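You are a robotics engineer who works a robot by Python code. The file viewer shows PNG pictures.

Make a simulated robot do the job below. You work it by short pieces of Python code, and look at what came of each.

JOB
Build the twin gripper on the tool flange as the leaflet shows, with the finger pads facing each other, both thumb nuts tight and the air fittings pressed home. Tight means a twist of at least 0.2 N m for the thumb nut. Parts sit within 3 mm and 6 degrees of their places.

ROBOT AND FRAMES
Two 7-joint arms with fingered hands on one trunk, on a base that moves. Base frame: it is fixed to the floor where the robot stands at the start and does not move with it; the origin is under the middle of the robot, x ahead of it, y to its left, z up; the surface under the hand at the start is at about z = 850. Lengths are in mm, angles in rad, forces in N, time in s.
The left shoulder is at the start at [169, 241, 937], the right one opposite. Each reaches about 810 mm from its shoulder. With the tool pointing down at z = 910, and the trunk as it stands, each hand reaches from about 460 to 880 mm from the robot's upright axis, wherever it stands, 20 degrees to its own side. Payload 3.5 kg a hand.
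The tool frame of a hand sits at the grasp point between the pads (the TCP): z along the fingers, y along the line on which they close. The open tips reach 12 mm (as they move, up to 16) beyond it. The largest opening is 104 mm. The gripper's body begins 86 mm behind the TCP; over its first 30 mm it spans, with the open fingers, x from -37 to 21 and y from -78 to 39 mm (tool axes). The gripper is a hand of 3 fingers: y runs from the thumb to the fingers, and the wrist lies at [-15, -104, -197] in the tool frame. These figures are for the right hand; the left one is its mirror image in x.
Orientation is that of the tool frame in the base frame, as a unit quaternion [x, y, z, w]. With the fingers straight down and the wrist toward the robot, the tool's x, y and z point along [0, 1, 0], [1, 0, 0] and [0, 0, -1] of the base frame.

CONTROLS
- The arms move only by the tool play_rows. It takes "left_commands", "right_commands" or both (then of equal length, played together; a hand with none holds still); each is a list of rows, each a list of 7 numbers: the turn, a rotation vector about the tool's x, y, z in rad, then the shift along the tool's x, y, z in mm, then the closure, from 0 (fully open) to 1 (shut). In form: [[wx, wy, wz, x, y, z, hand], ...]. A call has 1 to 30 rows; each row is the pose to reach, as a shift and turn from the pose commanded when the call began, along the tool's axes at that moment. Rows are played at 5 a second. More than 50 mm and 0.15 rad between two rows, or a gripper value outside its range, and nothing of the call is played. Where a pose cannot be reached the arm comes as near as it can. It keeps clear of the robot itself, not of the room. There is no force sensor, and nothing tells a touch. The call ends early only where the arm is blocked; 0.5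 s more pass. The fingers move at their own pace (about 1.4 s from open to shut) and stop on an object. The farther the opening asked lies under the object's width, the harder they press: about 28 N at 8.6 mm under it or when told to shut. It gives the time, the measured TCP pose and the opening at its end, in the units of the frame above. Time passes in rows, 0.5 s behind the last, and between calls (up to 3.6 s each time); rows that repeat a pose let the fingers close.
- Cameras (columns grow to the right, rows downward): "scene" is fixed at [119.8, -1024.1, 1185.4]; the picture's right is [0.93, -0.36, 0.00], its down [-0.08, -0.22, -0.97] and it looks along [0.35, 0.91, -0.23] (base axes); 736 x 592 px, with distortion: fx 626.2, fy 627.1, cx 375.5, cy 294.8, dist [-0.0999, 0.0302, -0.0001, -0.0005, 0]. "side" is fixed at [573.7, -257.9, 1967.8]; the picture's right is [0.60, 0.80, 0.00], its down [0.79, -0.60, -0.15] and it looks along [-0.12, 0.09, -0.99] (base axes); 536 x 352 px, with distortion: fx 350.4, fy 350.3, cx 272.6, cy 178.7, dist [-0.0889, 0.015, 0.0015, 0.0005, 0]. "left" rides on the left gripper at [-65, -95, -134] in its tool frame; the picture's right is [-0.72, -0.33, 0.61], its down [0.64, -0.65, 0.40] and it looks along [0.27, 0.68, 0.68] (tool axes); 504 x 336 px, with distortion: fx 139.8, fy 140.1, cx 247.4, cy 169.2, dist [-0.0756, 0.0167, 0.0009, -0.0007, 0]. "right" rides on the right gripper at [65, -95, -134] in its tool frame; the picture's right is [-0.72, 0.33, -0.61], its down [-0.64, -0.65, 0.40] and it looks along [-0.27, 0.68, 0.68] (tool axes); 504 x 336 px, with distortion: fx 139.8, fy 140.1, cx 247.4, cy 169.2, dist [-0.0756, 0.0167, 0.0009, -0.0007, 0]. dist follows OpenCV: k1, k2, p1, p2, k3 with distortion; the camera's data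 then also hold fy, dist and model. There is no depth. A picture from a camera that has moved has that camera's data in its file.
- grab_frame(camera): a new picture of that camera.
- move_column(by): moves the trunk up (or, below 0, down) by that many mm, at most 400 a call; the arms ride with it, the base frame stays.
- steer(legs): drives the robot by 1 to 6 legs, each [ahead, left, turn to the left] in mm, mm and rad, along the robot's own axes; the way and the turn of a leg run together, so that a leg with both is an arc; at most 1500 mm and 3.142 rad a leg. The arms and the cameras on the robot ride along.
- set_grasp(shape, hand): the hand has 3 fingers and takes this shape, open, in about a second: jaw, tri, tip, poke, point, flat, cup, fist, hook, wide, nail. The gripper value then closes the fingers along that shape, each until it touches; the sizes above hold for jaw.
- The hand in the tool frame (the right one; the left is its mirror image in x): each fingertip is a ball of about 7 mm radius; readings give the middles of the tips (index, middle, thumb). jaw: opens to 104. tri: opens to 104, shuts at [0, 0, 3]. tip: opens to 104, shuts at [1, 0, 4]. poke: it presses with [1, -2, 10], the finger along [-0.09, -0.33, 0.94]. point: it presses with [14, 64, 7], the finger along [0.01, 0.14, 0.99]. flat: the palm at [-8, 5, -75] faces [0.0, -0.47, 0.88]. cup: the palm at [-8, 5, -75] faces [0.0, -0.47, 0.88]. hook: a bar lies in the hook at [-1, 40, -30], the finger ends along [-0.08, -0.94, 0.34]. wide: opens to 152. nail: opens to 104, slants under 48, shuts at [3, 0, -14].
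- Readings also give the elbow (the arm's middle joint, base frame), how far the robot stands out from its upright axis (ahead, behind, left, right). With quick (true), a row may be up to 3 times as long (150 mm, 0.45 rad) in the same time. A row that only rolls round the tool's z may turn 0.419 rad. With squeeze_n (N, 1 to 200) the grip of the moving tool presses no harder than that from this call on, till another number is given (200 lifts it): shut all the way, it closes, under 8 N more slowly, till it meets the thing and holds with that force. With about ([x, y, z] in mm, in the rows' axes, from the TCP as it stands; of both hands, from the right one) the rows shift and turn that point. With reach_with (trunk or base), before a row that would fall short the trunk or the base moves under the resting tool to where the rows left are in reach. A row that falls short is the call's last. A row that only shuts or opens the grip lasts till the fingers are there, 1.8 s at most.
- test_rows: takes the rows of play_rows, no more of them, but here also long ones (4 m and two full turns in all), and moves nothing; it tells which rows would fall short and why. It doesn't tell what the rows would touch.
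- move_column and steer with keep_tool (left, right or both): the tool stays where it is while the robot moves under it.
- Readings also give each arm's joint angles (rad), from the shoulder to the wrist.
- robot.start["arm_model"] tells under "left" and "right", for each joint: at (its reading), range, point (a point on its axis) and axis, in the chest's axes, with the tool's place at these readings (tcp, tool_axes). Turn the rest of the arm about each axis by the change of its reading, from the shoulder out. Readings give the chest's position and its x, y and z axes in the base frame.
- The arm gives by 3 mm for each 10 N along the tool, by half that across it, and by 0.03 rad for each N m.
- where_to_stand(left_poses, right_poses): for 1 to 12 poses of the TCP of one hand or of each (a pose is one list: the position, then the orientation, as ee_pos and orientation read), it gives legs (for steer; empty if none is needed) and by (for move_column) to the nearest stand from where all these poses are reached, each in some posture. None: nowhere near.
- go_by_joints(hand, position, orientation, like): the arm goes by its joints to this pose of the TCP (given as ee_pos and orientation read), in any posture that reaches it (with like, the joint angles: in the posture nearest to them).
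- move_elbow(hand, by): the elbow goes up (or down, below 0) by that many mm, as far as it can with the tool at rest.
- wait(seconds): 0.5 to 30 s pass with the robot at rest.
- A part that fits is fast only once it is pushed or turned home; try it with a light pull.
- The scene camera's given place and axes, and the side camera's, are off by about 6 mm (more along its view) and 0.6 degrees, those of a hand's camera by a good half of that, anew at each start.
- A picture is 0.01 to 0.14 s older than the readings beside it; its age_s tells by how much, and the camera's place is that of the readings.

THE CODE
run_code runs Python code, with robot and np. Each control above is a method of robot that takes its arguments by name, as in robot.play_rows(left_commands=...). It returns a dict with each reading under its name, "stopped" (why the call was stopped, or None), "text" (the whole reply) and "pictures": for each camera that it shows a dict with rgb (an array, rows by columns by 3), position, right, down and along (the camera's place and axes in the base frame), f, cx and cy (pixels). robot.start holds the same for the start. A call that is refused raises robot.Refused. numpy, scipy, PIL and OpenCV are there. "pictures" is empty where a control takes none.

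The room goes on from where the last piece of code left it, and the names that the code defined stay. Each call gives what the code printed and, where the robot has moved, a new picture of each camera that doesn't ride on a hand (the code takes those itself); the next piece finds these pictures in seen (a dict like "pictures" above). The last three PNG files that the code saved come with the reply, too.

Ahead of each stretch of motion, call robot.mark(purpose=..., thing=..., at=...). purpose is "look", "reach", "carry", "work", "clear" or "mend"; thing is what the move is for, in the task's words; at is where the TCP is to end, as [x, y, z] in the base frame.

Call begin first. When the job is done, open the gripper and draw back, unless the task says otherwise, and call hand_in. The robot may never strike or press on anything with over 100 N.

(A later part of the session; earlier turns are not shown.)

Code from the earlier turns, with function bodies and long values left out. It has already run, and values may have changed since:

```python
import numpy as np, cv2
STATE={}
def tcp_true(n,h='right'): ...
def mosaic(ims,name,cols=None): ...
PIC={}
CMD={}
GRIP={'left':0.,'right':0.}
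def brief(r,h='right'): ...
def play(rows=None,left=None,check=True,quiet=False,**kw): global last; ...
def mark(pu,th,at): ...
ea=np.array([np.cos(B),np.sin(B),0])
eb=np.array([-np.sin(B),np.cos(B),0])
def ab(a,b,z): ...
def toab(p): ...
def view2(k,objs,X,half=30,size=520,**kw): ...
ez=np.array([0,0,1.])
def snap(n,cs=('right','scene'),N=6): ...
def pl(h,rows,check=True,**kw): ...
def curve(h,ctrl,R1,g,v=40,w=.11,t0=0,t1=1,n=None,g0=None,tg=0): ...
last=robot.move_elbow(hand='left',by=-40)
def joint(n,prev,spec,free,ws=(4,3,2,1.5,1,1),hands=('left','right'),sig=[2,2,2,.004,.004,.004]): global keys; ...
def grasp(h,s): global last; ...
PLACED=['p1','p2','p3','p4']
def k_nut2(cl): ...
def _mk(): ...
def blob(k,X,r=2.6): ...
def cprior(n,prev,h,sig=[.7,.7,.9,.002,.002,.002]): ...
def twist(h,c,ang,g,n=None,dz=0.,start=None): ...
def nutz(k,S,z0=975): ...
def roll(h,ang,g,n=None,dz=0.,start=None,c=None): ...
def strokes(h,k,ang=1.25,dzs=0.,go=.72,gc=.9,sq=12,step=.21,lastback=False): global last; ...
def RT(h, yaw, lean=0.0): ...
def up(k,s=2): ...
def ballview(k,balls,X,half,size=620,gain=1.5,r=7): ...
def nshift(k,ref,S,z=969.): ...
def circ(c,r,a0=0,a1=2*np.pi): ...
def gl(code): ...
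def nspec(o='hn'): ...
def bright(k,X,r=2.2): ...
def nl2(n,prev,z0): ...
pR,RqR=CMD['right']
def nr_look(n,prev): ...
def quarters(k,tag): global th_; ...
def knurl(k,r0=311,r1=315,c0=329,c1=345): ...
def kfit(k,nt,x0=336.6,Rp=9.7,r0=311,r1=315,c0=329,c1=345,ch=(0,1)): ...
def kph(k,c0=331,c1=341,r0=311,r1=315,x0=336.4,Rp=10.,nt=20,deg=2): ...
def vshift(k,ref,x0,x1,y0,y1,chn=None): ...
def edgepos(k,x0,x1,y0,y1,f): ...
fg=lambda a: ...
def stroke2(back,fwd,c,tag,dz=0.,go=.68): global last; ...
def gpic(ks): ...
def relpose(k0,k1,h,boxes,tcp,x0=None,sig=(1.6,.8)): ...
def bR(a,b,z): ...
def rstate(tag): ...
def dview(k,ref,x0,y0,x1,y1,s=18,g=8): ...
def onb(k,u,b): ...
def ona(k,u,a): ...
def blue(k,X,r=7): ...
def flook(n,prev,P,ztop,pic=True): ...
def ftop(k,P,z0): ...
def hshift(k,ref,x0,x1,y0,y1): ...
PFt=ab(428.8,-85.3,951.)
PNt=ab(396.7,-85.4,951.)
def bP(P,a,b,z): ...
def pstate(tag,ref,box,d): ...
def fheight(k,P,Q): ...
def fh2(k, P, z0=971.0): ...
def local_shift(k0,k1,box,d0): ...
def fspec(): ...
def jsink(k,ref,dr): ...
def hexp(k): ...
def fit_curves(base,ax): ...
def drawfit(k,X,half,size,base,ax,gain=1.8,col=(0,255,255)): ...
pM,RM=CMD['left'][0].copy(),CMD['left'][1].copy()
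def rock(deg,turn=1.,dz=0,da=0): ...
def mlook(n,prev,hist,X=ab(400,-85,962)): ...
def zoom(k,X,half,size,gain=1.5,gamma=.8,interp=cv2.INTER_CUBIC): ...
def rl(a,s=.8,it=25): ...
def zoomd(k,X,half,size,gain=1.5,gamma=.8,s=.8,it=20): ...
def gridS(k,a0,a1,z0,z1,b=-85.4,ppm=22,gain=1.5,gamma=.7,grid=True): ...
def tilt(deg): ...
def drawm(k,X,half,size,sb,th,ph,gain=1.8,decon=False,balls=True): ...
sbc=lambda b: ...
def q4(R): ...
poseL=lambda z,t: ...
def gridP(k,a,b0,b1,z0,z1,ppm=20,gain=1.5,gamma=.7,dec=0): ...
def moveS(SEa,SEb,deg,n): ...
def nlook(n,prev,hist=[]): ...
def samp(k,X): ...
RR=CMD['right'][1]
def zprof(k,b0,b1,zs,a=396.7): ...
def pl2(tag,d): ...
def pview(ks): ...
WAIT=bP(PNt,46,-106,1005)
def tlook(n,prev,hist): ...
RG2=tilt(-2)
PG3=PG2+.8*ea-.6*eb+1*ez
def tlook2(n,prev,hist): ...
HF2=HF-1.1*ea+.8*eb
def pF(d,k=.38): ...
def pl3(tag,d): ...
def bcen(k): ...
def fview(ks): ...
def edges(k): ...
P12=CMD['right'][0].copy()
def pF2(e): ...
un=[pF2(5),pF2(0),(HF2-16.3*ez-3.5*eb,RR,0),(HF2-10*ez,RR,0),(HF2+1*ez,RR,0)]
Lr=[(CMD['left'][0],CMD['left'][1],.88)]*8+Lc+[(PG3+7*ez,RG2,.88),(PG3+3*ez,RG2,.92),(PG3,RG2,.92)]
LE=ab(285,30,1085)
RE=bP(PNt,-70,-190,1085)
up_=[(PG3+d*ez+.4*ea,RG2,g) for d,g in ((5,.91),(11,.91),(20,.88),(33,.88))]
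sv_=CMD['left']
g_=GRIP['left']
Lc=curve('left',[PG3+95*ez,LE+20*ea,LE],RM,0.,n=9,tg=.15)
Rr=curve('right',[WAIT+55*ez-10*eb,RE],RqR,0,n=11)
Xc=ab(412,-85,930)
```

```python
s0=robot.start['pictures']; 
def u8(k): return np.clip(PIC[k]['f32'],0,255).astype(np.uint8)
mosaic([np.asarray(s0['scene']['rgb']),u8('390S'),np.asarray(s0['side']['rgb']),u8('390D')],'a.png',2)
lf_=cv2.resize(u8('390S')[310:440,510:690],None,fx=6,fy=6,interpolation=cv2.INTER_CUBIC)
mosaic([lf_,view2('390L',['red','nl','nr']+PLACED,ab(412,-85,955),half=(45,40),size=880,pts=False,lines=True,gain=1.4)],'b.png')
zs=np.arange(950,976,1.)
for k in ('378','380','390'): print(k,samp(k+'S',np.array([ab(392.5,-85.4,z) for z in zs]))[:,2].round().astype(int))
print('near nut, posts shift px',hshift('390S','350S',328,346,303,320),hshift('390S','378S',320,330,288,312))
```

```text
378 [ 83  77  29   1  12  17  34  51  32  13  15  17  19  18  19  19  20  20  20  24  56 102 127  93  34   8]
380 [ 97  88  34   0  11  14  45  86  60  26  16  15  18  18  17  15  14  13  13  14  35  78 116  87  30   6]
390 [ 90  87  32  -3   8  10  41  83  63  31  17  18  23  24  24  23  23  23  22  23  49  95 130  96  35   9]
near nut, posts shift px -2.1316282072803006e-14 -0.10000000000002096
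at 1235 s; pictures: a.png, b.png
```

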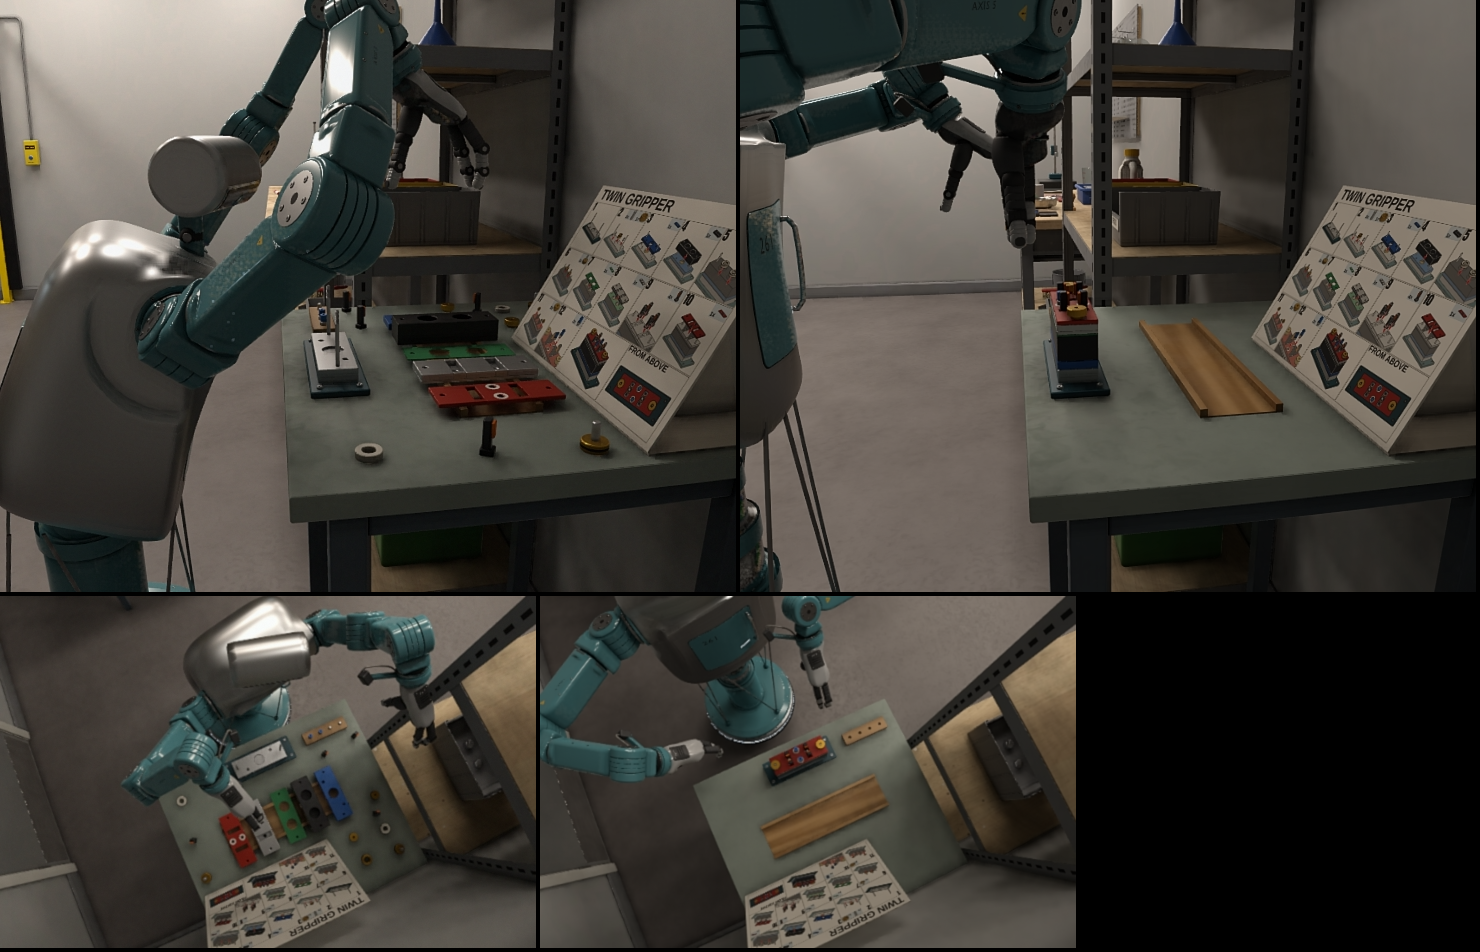

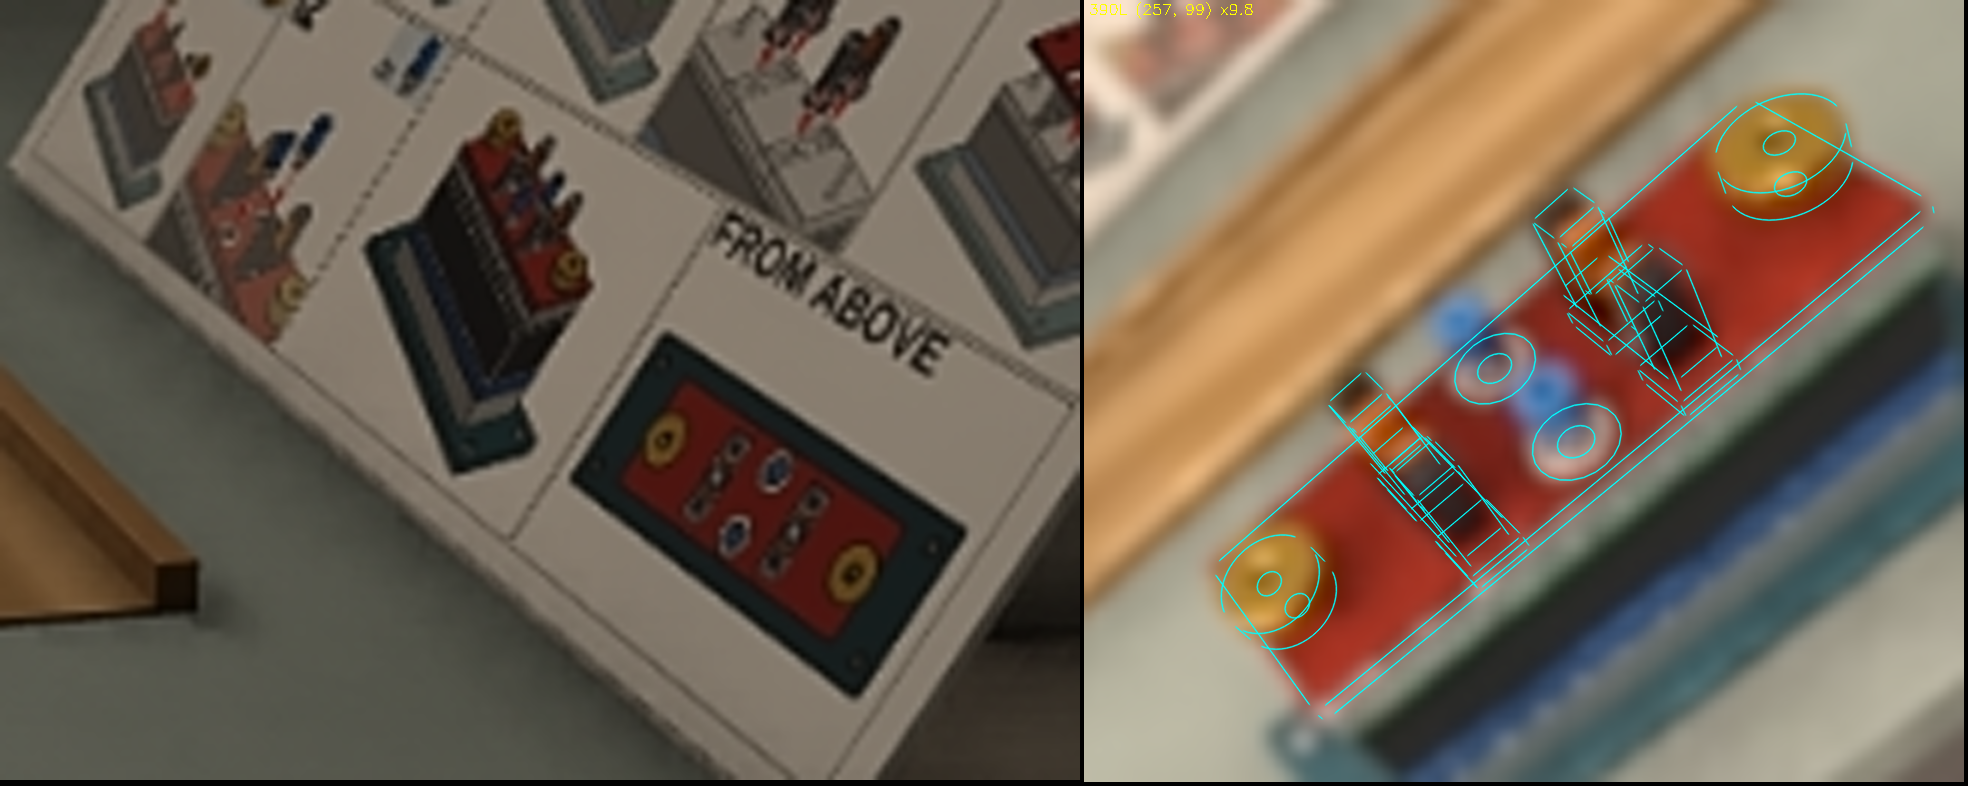

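Request:
hand_in()

```text
Handed in.
```

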